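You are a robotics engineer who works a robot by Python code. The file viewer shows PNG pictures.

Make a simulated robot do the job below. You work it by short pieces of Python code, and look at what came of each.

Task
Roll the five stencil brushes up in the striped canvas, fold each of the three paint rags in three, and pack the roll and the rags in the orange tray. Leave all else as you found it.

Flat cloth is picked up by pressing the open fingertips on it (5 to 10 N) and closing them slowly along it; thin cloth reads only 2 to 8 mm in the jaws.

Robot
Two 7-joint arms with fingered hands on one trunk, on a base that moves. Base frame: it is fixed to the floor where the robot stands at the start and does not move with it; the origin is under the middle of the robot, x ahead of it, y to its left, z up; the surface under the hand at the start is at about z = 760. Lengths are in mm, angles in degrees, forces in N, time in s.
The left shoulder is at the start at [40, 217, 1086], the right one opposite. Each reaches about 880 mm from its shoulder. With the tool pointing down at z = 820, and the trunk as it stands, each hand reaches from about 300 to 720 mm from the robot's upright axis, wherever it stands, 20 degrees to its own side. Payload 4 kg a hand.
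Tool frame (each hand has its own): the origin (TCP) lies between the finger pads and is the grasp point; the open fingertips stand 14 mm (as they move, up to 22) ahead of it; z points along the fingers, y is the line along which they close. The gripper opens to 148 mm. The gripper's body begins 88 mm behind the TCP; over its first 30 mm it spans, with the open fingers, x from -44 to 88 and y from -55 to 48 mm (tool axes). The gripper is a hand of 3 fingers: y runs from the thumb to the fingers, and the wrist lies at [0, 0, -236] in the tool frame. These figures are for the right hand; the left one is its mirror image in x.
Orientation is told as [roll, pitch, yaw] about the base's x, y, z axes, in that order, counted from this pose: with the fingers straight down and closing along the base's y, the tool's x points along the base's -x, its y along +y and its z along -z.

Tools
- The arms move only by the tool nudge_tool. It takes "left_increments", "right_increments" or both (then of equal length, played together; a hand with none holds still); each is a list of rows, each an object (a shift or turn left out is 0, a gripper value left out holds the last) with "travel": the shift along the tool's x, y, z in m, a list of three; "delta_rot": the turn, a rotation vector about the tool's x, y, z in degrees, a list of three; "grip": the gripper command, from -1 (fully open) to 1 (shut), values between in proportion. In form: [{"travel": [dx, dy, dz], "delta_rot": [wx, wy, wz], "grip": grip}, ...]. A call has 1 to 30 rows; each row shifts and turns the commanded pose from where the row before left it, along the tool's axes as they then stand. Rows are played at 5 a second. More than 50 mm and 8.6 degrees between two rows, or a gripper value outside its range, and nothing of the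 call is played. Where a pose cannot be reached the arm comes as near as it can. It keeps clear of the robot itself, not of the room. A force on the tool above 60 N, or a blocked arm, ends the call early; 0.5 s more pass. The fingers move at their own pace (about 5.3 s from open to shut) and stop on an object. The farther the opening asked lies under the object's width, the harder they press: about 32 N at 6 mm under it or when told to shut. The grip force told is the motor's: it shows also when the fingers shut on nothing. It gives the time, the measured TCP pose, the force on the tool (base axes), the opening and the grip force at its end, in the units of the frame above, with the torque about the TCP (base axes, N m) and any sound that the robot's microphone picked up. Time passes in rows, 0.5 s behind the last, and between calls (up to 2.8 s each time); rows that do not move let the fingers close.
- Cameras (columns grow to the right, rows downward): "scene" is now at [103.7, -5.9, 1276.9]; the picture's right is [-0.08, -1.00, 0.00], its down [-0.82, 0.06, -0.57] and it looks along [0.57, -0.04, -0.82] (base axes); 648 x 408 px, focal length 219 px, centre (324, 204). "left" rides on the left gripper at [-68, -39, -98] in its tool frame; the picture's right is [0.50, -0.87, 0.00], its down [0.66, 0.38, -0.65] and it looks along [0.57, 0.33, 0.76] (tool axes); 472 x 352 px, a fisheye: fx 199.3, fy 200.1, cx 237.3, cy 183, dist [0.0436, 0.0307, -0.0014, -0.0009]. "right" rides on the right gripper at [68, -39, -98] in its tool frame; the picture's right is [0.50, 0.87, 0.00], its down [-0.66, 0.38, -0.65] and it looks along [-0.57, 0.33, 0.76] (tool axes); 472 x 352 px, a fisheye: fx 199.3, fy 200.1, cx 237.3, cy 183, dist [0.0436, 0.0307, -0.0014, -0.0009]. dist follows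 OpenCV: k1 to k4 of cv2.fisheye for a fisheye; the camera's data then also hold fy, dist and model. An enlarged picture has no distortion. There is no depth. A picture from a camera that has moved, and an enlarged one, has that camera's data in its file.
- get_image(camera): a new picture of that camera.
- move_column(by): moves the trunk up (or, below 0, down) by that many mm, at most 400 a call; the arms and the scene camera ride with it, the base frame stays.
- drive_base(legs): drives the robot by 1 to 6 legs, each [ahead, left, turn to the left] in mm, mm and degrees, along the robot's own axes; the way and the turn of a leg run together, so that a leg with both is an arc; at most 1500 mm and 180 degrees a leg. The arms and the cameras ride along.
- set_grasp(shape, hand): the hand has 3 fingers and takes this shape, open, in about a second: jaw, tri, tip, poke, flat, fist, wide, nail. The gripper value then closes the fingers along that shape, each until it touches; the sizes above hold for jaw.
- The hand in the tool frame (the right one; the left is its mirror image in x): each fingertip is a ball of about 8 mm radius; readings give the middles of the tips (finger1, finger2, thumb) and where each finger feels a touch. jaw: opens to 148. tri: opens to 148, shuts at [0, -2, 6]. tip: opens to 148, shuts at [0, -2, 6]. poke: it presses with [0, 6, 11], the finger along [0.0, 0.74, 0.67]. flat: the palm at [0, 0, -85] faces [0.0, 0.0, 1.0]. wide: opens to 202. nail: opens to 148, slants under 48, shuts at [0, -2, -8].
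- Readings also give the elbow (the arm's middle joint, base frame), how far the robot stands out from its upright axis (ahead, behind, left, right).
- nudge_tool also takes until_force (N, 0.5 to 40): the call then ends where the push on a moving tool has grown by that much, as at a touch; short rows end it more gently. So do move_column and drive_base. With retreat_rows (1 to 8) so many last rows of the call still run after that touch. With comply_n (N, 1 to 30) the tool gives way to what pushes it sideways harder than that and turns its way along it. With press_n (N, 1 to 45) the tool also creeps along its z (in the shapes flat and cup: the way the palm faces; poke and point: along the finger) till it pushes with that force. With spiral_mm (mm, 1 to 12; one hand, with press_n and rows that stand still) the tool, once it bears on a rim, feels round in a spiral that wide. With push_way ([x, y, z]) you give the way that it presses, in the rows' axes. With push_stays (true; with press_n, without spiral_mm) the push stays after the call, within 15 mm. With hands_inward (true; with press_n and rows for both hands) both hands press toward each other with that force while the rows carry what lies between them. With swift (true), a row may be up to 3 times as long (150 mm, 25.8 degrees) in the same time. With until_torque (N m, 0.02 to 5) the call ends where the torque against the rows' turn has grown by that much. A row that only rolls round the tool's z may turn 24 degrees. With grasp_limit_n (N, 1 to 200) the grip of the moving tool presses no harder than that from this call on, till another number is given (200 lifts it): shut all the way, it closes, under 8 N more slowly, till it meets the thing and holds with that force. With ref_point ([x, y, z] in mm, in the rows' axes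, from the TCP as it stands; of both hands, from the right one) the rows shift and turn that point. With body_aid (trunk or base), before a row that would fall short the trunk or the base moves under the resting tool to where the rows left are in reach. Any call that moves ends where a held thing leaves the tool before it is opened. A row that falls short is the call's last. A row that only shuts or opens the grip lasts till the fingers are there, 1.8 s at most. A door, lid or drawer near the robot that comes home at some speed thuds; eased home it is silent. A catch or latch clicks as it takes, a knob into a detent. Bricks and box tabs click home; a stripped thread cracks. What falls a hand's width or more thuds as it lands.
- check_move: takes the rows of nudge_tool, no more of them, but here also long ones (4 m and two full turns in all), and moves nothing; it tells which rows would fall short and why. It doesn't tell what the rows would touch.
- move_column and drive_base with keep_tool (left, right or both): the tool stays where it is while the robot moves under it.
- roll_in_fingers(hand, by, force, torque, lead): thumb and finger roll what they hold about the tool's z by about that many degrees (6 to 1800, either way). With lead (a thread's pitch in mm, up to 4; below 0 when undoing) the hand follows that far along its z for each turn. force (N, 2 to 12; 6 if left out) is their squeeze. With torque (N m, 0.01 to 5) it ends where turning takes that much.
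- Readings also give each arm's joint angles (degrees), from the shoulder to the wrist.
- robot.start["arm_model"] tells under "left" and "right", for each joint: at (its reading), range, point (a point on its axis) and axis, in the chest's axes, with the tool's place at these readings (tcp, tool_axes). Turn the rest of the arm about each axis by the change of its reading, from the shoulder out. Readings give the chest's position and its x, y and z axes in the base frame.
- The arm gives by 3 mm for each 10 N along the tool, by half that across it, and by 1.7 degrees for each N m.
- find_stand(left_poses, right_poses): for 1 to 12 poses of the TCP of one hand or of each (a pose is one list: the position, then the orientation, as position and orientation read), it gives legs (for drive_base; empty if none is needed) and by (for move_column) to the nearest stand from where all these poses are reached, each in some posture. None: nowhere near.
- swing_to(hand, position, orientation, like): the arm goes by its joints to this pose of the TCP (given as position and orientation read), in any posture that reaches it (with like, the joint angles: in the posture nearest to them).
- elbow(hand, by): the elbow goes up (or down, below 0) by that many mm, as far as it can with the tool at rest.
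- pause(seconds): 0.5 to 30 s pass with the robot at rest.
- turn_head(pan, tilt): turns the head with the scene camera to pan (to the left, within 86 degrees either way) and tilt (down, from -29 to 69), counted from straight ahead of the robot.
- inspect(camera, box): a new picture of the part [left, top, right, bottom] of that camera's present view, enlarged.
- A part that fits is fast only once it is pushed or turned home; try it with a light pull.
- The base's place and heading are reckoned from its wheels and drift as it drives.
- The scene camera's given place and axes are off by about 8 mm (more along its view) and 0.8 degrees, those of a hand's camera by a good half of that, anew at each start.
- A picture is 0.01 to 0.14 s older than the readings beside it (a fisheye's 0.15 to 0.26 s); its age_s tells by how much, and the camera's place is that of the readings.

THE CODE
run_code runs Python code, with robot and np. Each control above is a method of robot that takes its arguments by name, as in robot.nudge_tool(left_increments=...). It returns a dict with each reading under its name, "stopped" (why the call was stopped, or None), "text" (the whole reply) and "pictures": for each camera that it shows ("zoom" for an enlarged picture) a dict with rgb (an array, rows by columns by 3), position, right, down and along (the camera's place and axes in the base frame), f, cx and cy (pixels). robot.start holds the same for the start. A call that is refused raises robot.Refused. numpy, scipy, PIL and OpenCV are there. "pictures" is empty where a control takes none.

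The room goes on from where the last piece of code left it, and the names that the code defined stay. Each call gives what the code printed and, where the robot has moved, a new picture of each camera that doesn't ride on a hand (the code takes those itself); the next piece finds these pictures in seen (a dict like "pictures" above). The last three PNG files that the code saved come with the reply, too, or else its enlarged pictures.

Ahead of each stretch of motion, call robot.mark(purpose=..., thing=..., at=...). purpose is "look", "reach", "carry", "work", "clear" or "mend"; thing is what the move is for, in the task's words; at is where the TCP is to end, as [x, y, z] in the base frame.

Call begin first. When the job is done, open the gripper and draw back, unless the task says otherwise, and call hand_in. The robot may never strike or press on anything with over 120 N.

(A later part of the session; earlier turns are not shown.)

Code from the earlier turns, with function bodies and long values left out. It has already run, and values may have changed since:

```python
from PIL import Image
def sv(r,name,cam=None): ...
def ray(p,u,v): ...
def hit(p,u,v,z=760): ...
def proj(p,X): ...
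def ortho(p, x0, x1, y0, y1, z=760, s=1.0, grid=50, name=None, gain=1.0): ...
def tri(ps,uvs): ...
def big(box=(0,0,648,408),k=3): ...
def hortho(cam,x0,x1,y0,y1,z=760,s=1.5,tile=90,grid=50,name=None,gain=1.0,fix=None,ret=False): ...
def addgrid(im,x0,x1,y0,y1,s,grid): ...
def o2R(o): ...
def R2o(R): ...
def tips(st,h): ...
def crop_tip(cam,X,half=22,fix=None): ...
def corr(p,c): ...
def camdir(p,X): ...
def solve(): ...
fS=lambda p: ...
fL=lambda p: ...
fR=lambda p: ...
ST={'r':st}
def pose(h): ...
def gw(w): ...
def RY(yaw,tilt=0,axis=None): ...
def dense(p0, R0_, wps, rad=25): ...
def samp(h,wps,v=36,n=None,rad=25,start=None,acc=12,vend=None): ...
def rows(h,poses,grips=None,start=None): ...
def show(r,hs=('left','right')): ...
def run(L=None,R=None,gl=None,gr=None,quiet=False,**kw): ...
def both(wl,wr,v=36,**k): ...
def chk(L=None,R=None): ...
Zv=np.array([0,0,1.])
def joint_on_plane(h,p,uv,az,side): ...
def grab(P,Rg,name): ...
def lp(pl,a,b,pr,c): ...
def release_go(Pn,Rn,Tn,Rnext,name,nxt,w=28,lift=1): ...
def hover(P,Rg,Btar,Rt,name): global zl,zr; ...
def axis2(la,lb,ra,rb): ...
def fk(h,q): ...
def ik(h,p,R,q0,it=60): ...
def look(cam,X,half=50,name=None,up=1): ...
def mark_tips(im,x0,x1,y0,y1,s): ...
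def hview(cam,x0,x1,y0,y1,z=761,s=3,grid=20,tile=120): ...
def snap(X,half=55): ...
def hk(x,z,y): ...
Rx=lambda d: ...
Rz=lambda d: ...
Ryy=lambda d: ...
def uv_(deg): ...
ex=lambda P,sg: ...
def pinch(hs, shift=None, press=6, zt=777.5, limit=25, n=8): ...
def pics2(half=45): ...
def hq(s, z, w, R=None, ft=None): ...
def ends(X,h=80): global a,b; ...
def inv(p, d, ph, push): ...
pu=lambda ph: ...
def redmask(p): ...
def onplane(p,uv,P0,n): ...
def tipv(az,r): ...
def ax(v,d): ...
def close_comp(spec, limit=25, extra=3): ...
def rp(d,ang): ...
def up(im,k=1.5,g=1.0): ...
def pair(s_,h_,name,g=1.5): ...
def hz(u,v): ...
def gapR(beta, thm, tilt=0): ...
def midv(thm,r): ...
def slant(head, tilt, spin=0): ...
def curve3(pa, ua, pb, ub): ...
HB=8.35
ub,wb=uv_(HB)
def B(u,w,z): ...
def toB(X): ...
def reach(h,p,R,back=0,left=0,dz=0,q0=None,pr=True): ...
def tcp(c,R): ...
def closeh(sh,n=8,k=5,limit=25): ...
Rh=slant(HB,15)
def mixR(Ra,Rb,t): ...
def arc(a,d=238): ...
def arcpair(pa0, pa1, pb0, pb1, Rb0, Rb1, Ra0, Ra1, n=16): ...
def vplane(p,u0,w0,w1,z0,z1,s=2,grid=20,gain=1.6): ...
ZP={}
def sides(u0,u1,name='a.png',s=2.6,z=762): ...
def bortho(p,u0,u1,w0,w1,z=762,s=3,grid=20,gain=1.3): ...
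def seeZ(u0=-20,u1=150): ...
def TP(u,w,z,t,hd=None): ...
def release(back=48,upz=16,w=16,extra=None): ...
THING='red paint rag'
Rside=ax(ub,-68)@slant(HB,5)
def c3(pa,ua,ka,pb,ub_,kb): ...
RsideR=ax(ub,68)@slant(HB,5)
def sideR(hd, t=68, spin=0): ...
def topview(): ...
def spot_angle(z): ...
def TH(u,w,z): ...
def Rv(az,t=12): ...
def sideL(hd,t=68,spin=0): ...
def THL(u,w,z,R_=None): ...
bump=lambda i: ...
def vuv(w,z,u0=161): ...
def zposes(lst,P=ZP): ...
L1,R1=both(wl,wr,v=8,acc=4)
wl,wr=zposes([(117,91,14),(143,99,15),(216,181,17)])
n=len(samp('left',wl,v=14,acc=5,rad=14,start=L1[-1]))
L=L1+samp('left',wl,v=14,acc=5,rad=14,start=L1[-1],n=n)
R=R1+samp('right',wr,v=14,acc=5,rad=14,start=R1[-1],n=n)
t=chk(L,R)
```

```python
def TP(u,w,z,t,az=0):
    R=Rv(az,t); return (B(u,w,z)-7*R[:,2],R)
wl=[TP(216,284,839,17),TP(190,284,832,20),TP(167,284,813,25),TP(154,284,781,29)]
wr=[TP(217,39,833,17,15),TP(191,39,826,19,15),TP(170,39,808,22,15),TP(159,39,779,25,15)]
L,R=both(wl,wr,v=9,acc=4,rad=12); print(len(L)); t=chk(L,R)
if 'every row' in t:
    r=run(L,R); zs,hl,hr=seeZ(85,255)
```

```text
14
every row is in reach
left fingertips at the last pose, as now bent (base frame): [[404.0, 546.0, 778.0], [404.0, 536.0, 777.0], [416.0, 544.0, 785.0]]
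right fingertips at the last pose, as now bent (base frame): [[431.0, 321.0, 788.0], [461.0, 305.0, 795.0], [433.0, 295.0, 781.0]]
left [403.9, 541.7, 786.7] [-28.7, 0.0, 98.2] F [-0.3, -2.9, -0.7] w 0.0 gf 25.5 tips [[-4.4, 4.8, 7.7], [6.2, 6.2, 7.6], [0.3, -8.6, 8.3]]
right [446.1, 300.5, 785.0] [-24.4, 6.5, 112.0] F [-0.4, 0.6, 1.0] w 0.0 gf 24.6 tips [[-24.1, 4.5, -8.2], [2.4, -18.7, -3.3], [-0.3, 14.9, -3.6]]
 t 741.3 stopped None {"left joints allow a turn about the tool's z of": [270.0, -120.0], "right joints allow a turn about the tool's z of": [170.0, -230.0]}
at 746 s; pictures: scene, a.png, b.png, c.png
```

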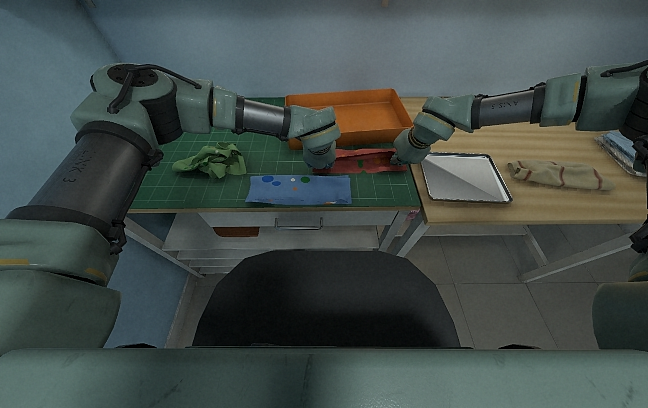

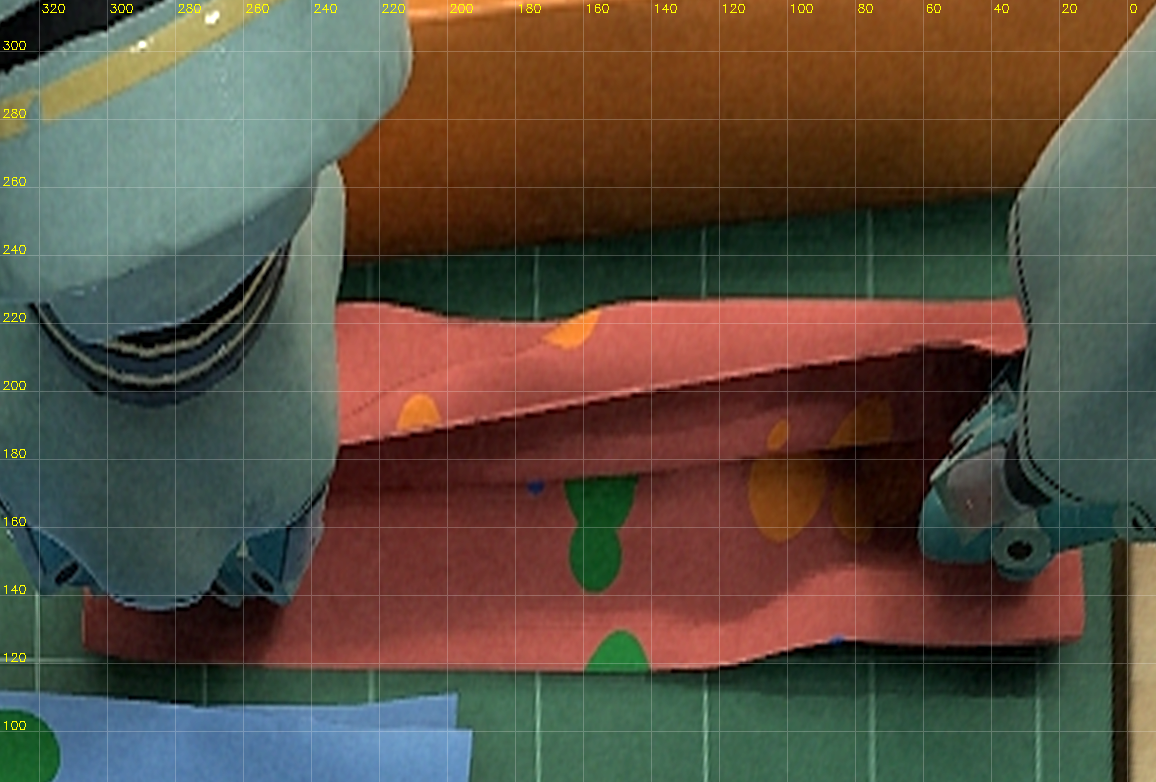

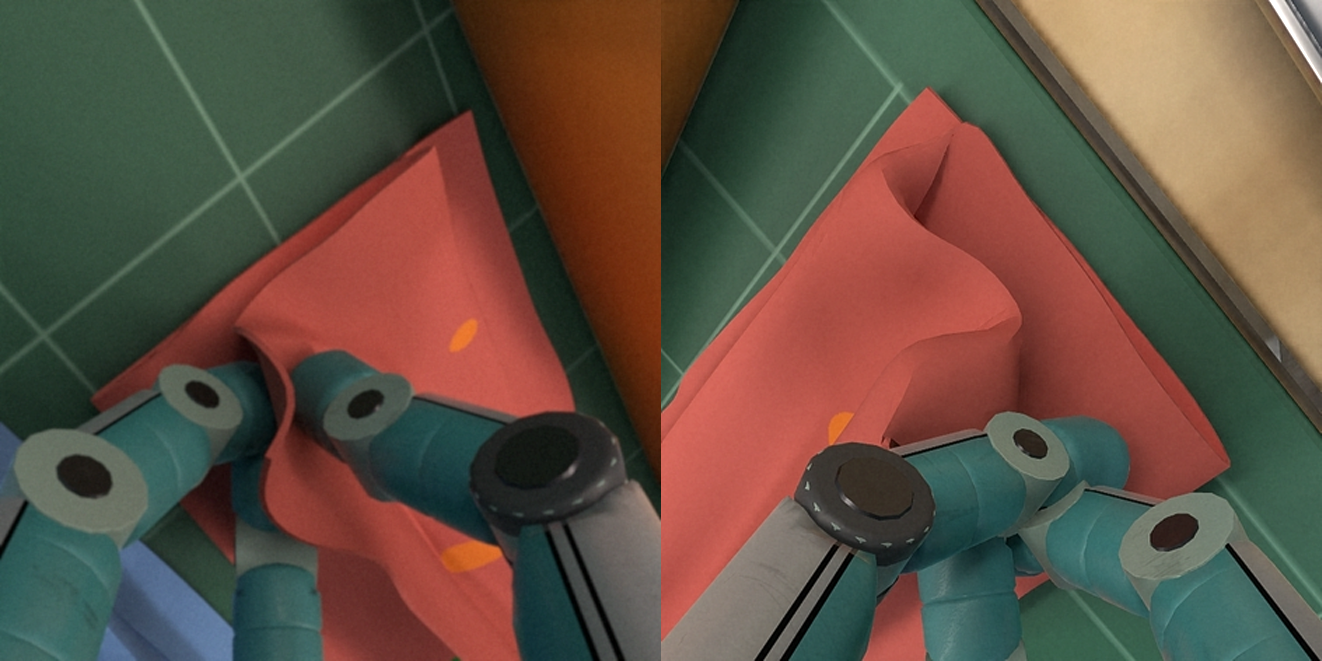

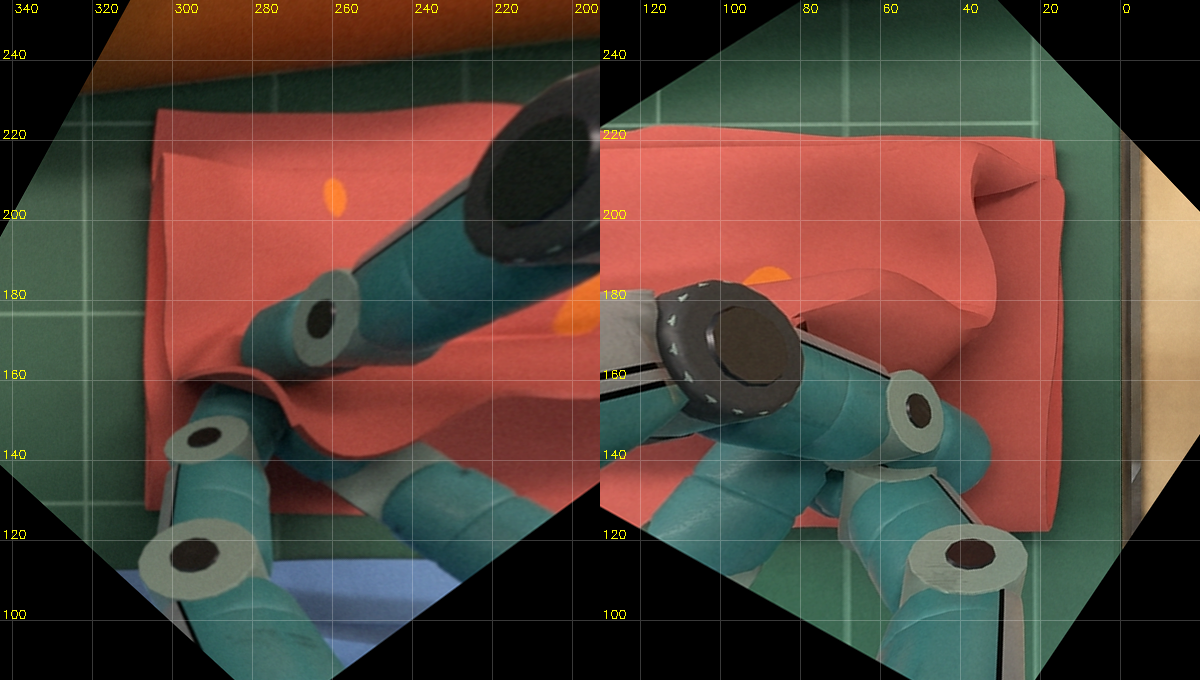

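```python
pl,Rl0=pose('left'); pr,Rr0=pose('right')
L,R=both([(pl-3*ub,Rl0)],[(pr-15*ub+1*Zv,Rr0)],v=6,acc=3)
r=run(L,R,quiet=True)
hr=look('right',B(165,40,775),80); Image.fromarray(up(hr['rgb'],1.5,1.3)).save('a.png')
pl,Rl0=pose('left'); pr,Rr0=pose('right')
robot.mark(purpose='clear',thing=THING,at=[float(x) for x in pr-55*ub+45*Zv])
r=robot.nudge_tool(right_increments=[{'grip':gw(20),'travel':[0,0,-0.0005]}]+[{'travel':[0,0,-0.0005]} for i in range(6)]+[{}]*5); ST['r']=r; show(r,['right'])
hr=look('right',B(165,40,775),80); Image.fromarray(up(hr['rgb'],1.5,1.3)).save('b.png')
```

```text
right [429.6, 298.2, 788.8] [-24.4, 6.4, 111.9] F [0.3, -1.5, 1.0] w 21.2 gf 0.1 tips [[15.8, 9.1, 6.3], [-16.4, 8.6, 6.0], [-0.2, -18.9, 5.6]]
 t 755.5 stopped None {'left_mean force': [-1.28, -0.08, -1.89], 'right_mean force': [0.32, -1.44, 1.25], "right joints allow a turn about the tool's z of": [160.0, -230.0]}
at 756 s; pictures: scene, a.png, b.png
```

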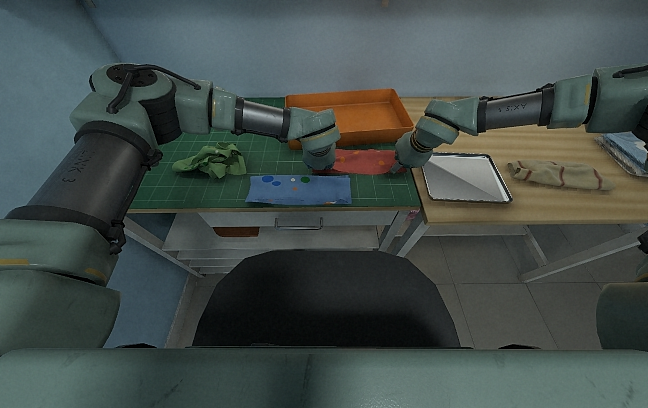

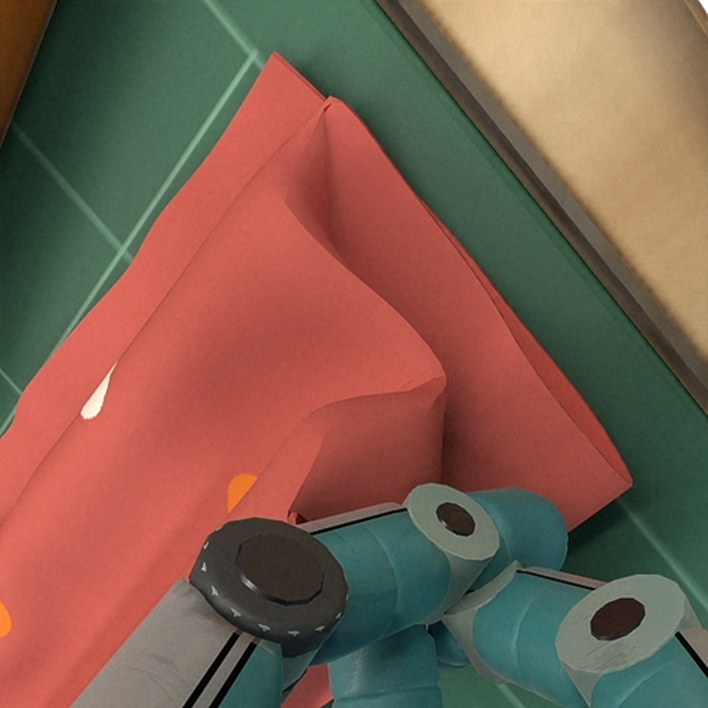

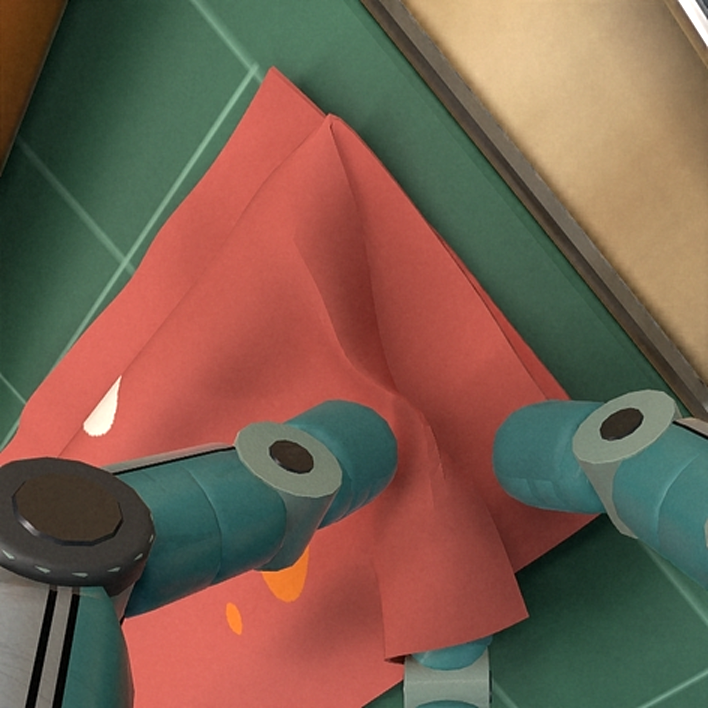

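```python
pl,Rl0=pose('left'); pr,Rr0=pose('right')
L0=[(pl+Zv*0.8*min(i+1,3),Rl0) for i in range(4)]; R0=[(pr,Rr0)]*4
tl=[(pl-20*ub+8*Zv,Rl0),(pl-45*ub+20*Zv,Rl0),(pl-60*ub+60*Zv,Rl0)]
tr=[(pr-20*ub-10*wb+3*Zv,Rr0),(pr-48*ub-18*wb+12*Zv,Rr0),(pr-62*ub-18*wb+60*Zv,Rr0)]
n=len(samp('left',tl,v=11,acc=4,rad=10,start=L0[-1]))
L=L0+samp('left',tl,n=n,v=11,acc=4,rad=10,start=L0[-1]); R=R0+samp('right',tr,n=n,v=11,acc=4,rad=10,start=R0[-1])
r=run(L,R,gl=gw(16),gr=gw(20)); zs,hl,hr=seeZ(85,255)
```

```text
left [341.7, 533.6, 847.7] [-29.1, 0.0, 98.2] F [-0.9, -0.4, -2.1] w 15.2 gf 0.1 tips [[-13.6, 7.9, 5.9], [14.2, 8.4, 6.4], [0.2, -16.3, 6.2]]
right [370.6, 270.7, 848.7] [-24.4, 6.4, 111.9] F [-0.4, -1.2, 1.2] w 21.0 gf 0.0 tips [[15.8, 9.1, 6.3], [-16.4, 8.6, 6.0], [-0.2, -18.9, 5.6]]
 t 760.0 stopped None {"left joints allow a turn about the tool's z of": [280.0, -120.0], "right joints allow a turn about the tool's z of": [170.0, -230.0]}
at 760 s; pictures: scene, a.png, b.png, c.png
```

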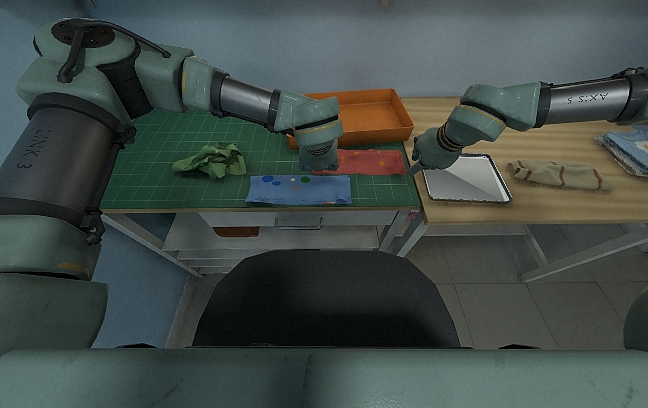

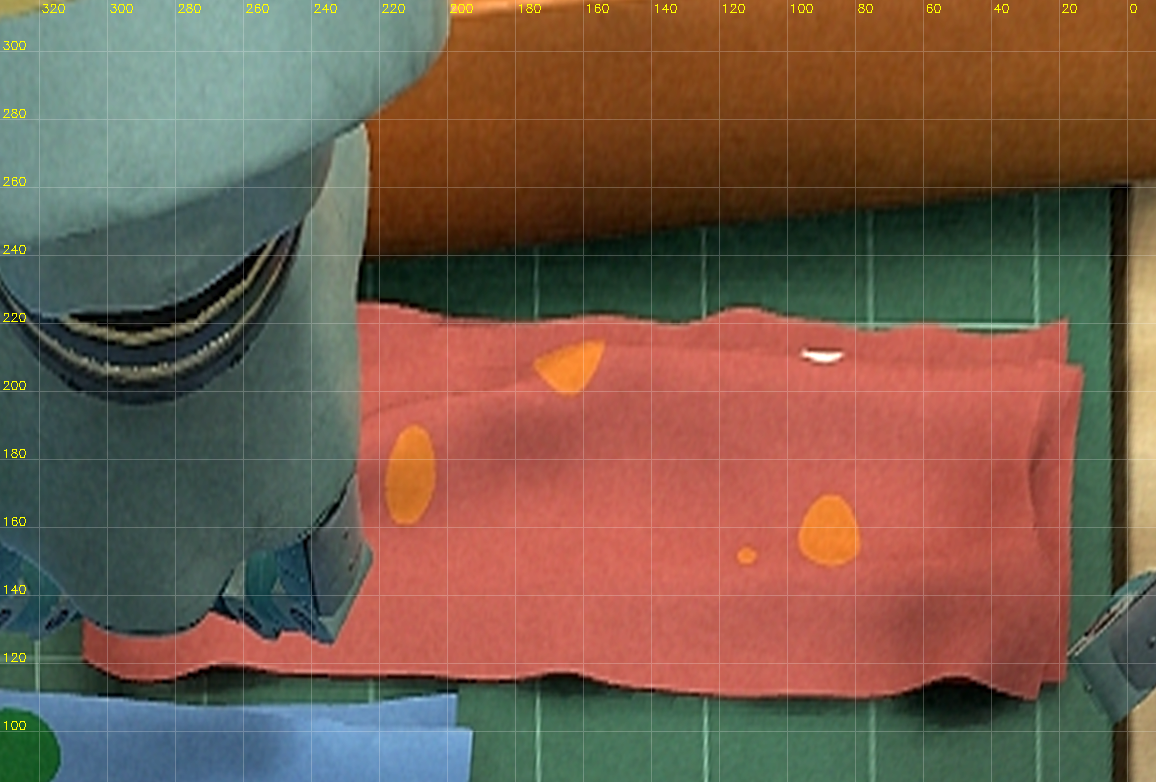

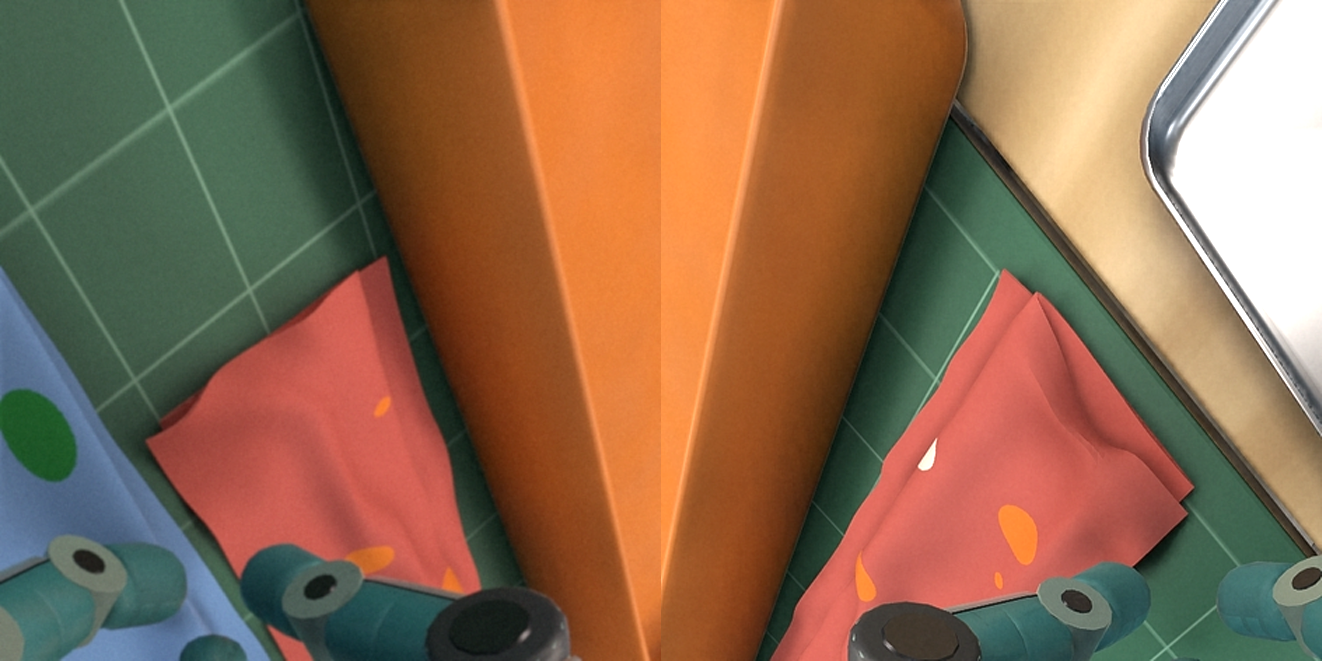

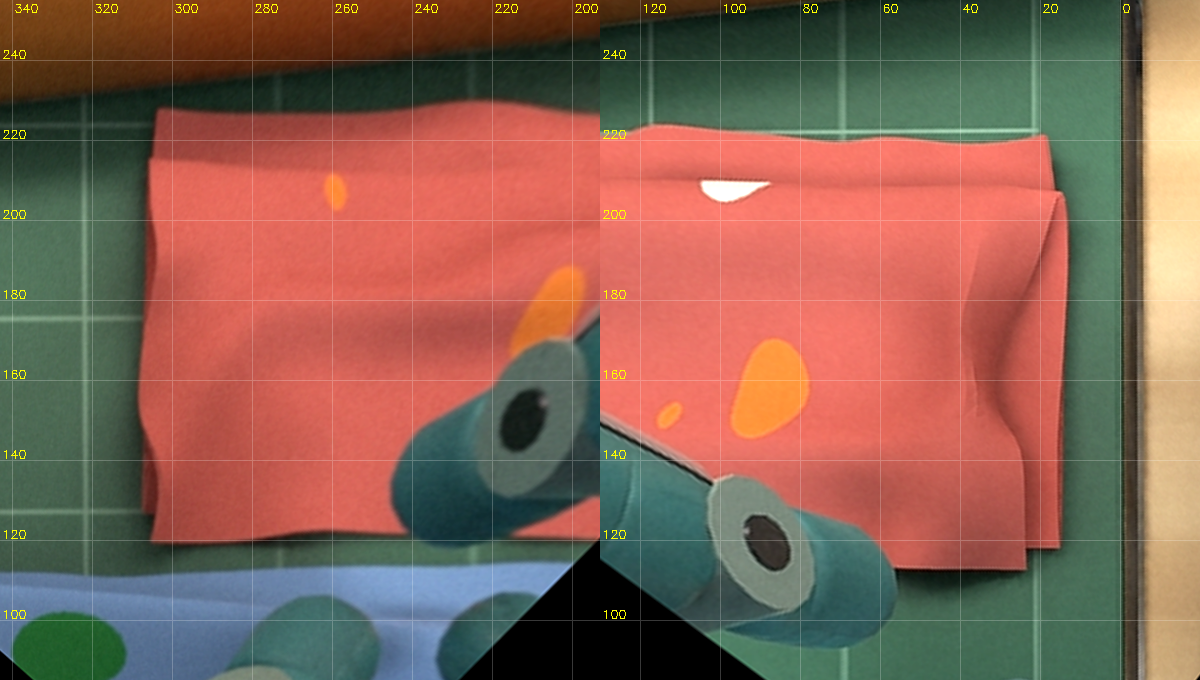

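```python
print(Rside,RsideR,R2o(Rside),R2o(RsideR),R2o(Rh))
```

```text
[[ 0.05440025 -0.97389936  0.22036481]
 [-0.37063555 -0.22461984 -0.90120764]
 [ 0.92718385 -0.03264912 -0.3731811 ]] [[ 0.05440025 -0.99736959 -0.04790112]
 [-0.37063555 -0.06471429  0.9265211 ]
 [-0.92718385 -0.03264912 -0.3731811 ]] [-5.   68.   98.35] [ -5.   -68.    98.35] [-15.     0.    98.35]
at 760 s; pictures: none, as the robot has not moved
```

```python
s=robot.get_image(camera='scene')['pictures']['scene']
Image.fromarray(up(s['rgb'],2,1.3)).save('a.png')
z=look('scene',B(170,620,770),55)
Image.fromarray(up(z['rgb'],1.6,1.5)).save('b.png')
Image.fromarray(bortho(z,40,320,440,820,z=770,s=3,gain=1.7)).save('c.png')
```

```text
at 760 s; pictures: a.png, b.png, c.png
```

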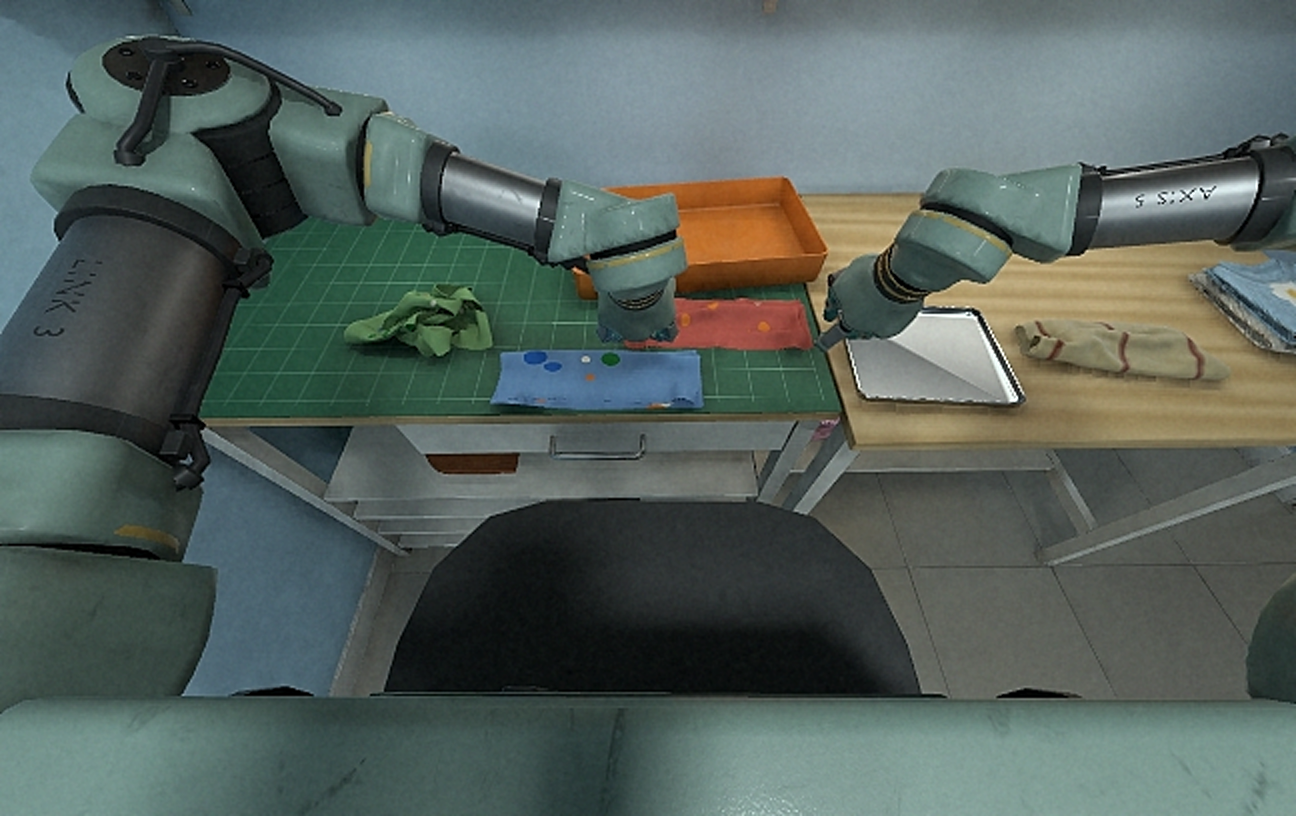

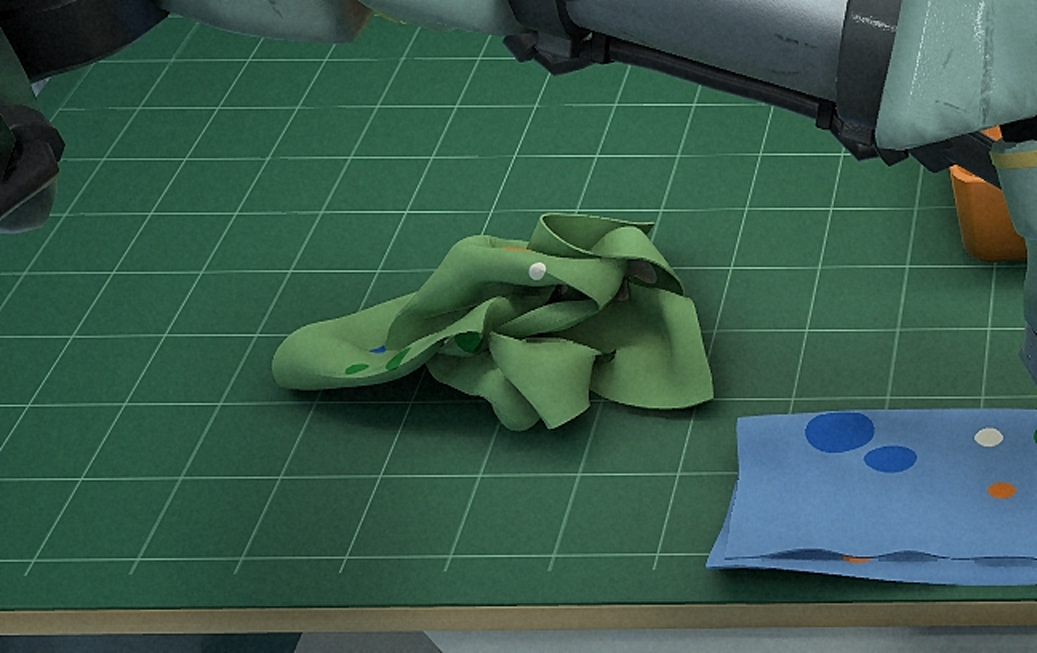

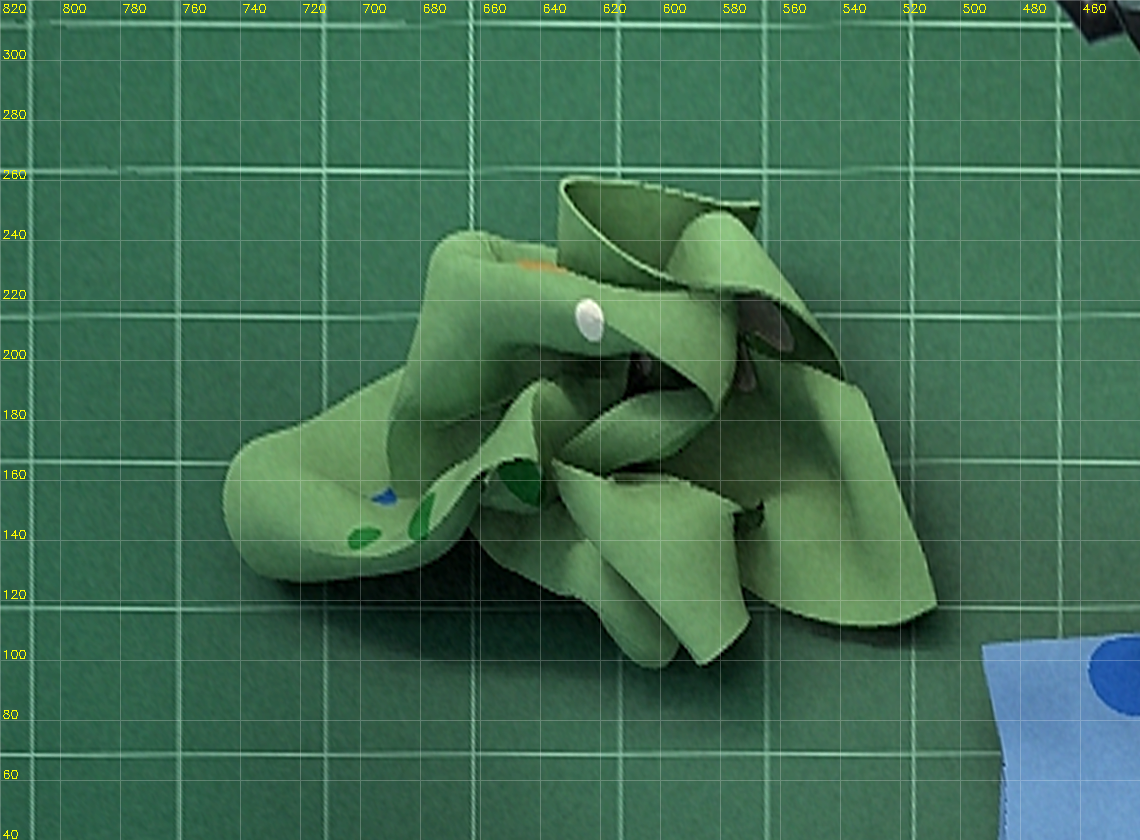

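```python
G0=z
a=robot.get_image(camera='left')['pictures']['left'];b=robot.get_image(camera='right')['pictures']['right']
Image.fromarray(up(np.hstack([a['rgb'],b['rgb']]),1.5,1.1)).save('a.png')
print(toB(a['position']),a['along'],toB(b['position']),b['along'])
print(proj(fL(a),B(150,560,780)),proj(fR(b),B(150,560,780)))
```

```text
[ 74.37173262 353.14327884 952.4       ] [ 0.1643 -0.5482 -0.82  ] [ 85.6387148  -34.90645395 960.7       ] [-0.1607  0.4415 -0.8828]
[[  91.68539391 -134.04894086]] [[ 85.39978752 259.87744196]]
at 760 s; pictures: a.png
```

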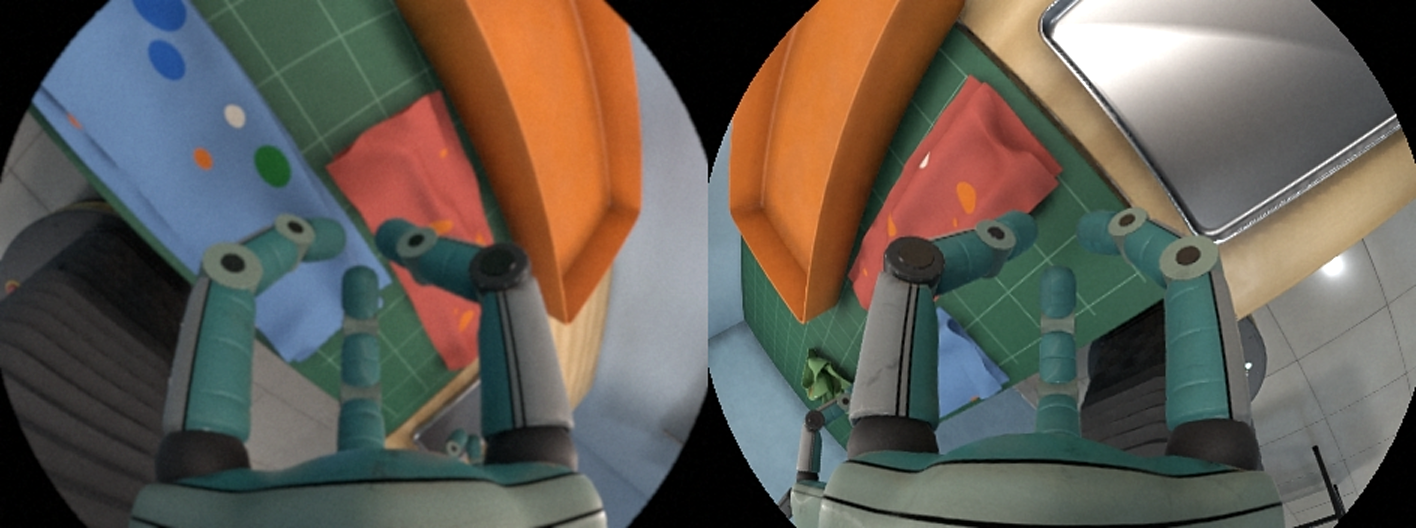

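```python
b0=look('right',B(150,570,780),28)
Image.fromarray(up(b0['rgb'],2,1.5)).save('a.png')
print(b0['rgb'].shape,G0['rgb'].shape)
G1=look('scene',B(165,610,775),36)
Image.fromarray(up(G1['rgb'],2,1.6)).save('b.png')
```

```text
(472, 472, 3) (408, 648, 3)
at 760 s; pictures: a.png, b.png
```

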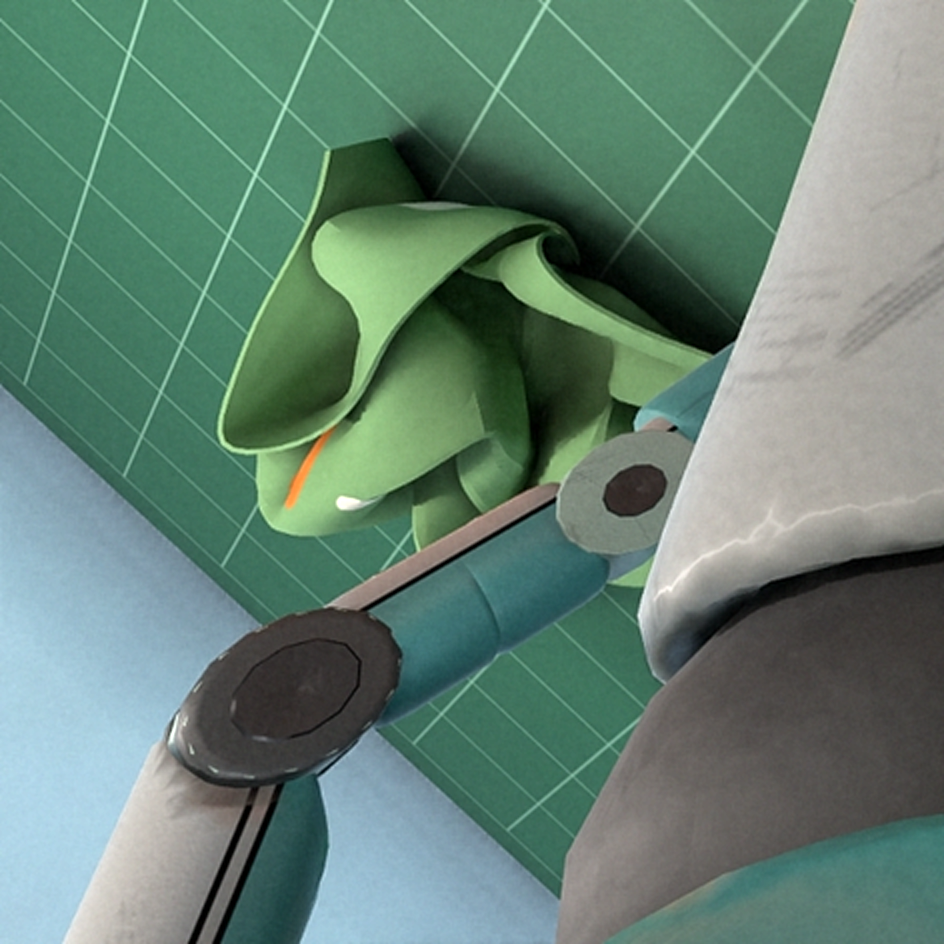

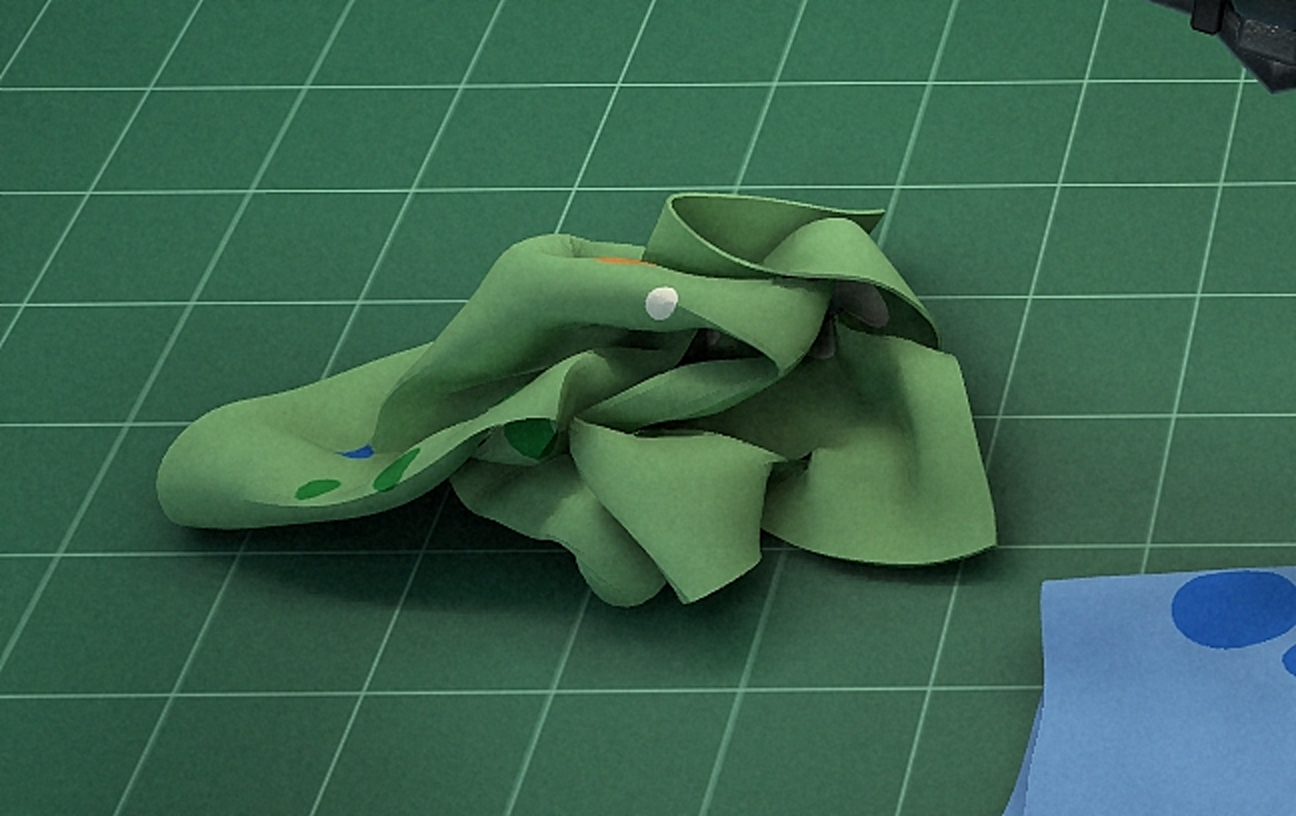

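```python
for pa,pb in [((885,211),(330,150)),((885,211),(388,138)),((672,197),(222,440)),((661,302),(348,503)),((940,345),(575,255)),((955,355),(545,238))]:
    X,e=tri([G1,b0],[np.array(pa)/2,np.array(pb)/2]); print(toB(X).round(),e)
hem=[(885,211),(820,207),(760,199),(700,195),(672,200),(690,238),(740,265),(800,277),(860,279),(900,298),(935,330)]
hb=[(330,150),(322,190),(300,245),(265,305),(235,380),(220,430),(235,448),(280,447),(320,430),(350,400),(380,350),(420,305),(460,265),(500,235),(540,222),(570,232),(577,260)]
E=c3(G1,hem,2,b0,hb,2)
print(np.sum(np.linalg.norm(np.diff(E,axis=0),axis=1)))
hem=[(955,355),(970,410),(985,470),(996,530)]
hb=[(545,238),(548,265),(580,295),(620,318),(670,340),(712,355),(780,385)]
E=c3(G1,hem,2,b0,hb,2)
```

```text
[243. 562. 775.] [array([0.8, 3.5]), array([-5.6,  0.2])]
[242. 562. 769.] [array([ 2.9, 12.3]), array([-19.5,   1.1])]
[199. 596. 817.] [array([1.1, 4.5]), array([-7.1,  0.9])]
[168. 594. 810.] [array([0.7, 2.4]), array([-3.5,  0.4])]
[184. 534. 770.] [array([ 3.5, 13. ]), array([-19.3,   1.7])]
[189. 532. 768.] [array([1.2, 4.3]), array([-6.4,  0.4])]
[[214.0, 547.0, 802.0], [207.0, 561.0, 810.0], [196.0, 571.0, 821.0], [200.0, 589.0, 818.0], [202.0, 598.0, 815.0], [239.0, 620.0, 772.0], [184.0, 578.0, 810.0], [183.0, 562.0, 807.0], [182.0, 546.0, 806.0], [189.0, 541.0, 792.0], [194.0, 537.0, 776.0]]
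270.832246388506
[[189.0, 532.0, 768.0], [166.0, 523.0, 772.0], [146.0, 516.0, 769.0], [128.0, 511.0, 765.0]]
at 760 s; pictures: none, as the robot has not moved
```

```python
def RT(th,tilt=0,thd=0):
    # vertical tool with the thumb toward bench heading th; then tilted so that it points toward bench heading thd
    R=slant(HB+th,0); return ax(uv_(HB+thd)[1],-tilt)@R if tilt else R
for bk,lf in [(-50,155),(-50,120)]:
    print('robot w',275+lf)
    for h,p,R in [('left',B(225,577,785),RT(-130)),('right',B(135,525,777),RT(-120)),('left',B(150,598,1100),Rh),('right',B(150,355,1100),Rh),('left',B(221,598,1045),Rh),('right',B(221,355,1045),Rh),('left',B(71,598,944),Rh),('right',B(71,355,944),Rh),('left',B(150,598,781),Rv(0,28)),('right',B(150,355,781),Rv(15,28))]:
        reach(h,p,R,back=bk,left=lf)
```

```text
robot w 430
left [225. 577. 785.] err 0.0 0.0 q [  91.   20. -107.   65. -108.   90. -113.] elbow(chest) [388. 317.   2.]
right [135. 525. 777.] err 0.0 0.0 q [  85.   -7.  -97.   63. -121.   98.  159.] elbow(chest) [ 393. -145.  -31.]
left [ 150.  598. 1100.] err 0.0 0.0 q [ 124.   33.  -97.   91. -112.  114.   20.] elbow(chest) [305. 391. 177.]
right [ 150.  355. 1100.] err 0.0 0.0 q [ 128.   18. -105.   84.  -99.  103.   30.] elbow(chest) [ 320. -301.  216.]
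left [ 221.  598. 1045.] err 0.0 0.0 q [ 115.   29.  -99.   78. -115.  107.   15.] elbow(chest) [340. 365. 140.]
right [ 221.  355. 1045.] err 0.0 0.0 q [ 119.   13. -107.   71. -102.   98.   23.] elbow(chest) [ 355. -274.  170.]
left [ 71. 598. 944.] err 0.0 0.0 q [ 111.   42. -100.  123. -120.   99.   50.] elbow(chest) [307. 441. 103.]
right [ 71. 355. 944.] err 0.0 0.0 q [ 118.   23. -108.  116. -111.   87.   64.] elbow(chest) [ 346. -336.  155.]
left [150. 598. 781.] err 0.0 0.0 q [  93.   38. -113.  116. -150.   79.   68.] elbow(chest) [338. 422.   6.]
right [150. 355. 781.] err 0.0 0.0 q [  97.   20. -119.  110. -145.   77.   65.] elbow(chest) [ 387. -314.   34.]
robot w 395
left [225. 577. 785.] err 0.0 0.0 q [  92.   24. -108.   66. -108.   89. -116.] elbow(chest) [380. 341.   4.]
right [135. 525. 777.] err 0.0 0.0 q [  85.  -13.  -98.   54. -120.   98.  157.] elbow(chest) [ 382. -104.  -31.]
left [ 150.  598. 1100.] err 0.0 0.0 q [ 124.   37.  -99.   91. -112.  114.   16.] elbow(chest) [291. 414. 173.]
right [ 150.  355. 1100.] err 0.0 0.0 q [ 127.   13. -104.   81.  -99.  103.   31.] elbow(chest) [ 327. -270.  216.]
left [ 221.  598. 1045.] err 0.0 0.0 q [ 115.   32. -100.   79. -115.  107.   12.] elbow(chest) [329. 387. 137.]
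right [ 221.  355. 1045.] err 0.0 0.0 q [ 118.    9. -106.   67. -103.   99.   24.] elbow(chest) [ 360. -243.  168.]
left [ 71. 598. 944.] err 0.0 0.0 q [ 112.   48. -102.  123. -120.   99.   45.] elbow(chest) [284. 468.  98.]
right [ 71. 355. 944.] err 0.0 0.0 q [ 117.   18. -106.  113. -110.   88.   66.] elbow(chest) [ 357. -303.  155.]
left [150. 598. 781.] err 0.0 0.0 q [  93.   44. -114.  116. -149.   76.   65.] elbow(chest) [318. 449.   7.]
right [150. 355. 781.] err 0.0 0.0 q [  97.   14. -118.  106. -144.   78.   66.] elbow(chest) [ 395. -281.   32.]
at 760 s; pictures: none, as the robot has not moved
```

```python
THING='green paint rag'
robot.mark(purpose='reach',thing=THING,at=[float(x) for x in pose('left')[0]+50*ub+150*wb])
r=robot.drive_base(legs=[[50,150,0]]); ST['r']=r; show(r); print(r['robot x, y, heading'],r['stands out'])
G2=look('scene',B(165,610,775),38)
Image.fromarray(up(G2['rgb'],2,1.6)).save('b.png')
s=robot.get_image(camera='scene')['pictures']['scene']
Image.fromarray(up(s['rgb'],2,1.3)).save('a.png')
```

```text
left [370.1, 688.8, 847.3] [-29.0, 0.0, 98.4] F [-0.6, -0.7, -1.8] w 15.2 gf 0.2 tips [[-13.6, 7.9, 5.9], [14.2, 8.4, 6.4], [0.2, -16.3, 6.2]]
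right [399.7, 425.9, 848.7] [-24.4, 6.4, 111.9] F [0.2, -1.5, 0.2] w 21.0 gf 0.0 tips [[15.8, 9.1, 6.3], [-16.4, 8.6, 6.0], [-0.2, -18.9, 5.6]]
 t 762.2 stopped None 
[-147.7, 599.6, 7.8] [560.0, 280.0, 340.0, 550.0]
at 762 s; pictures: scene, b.png, a.png
```

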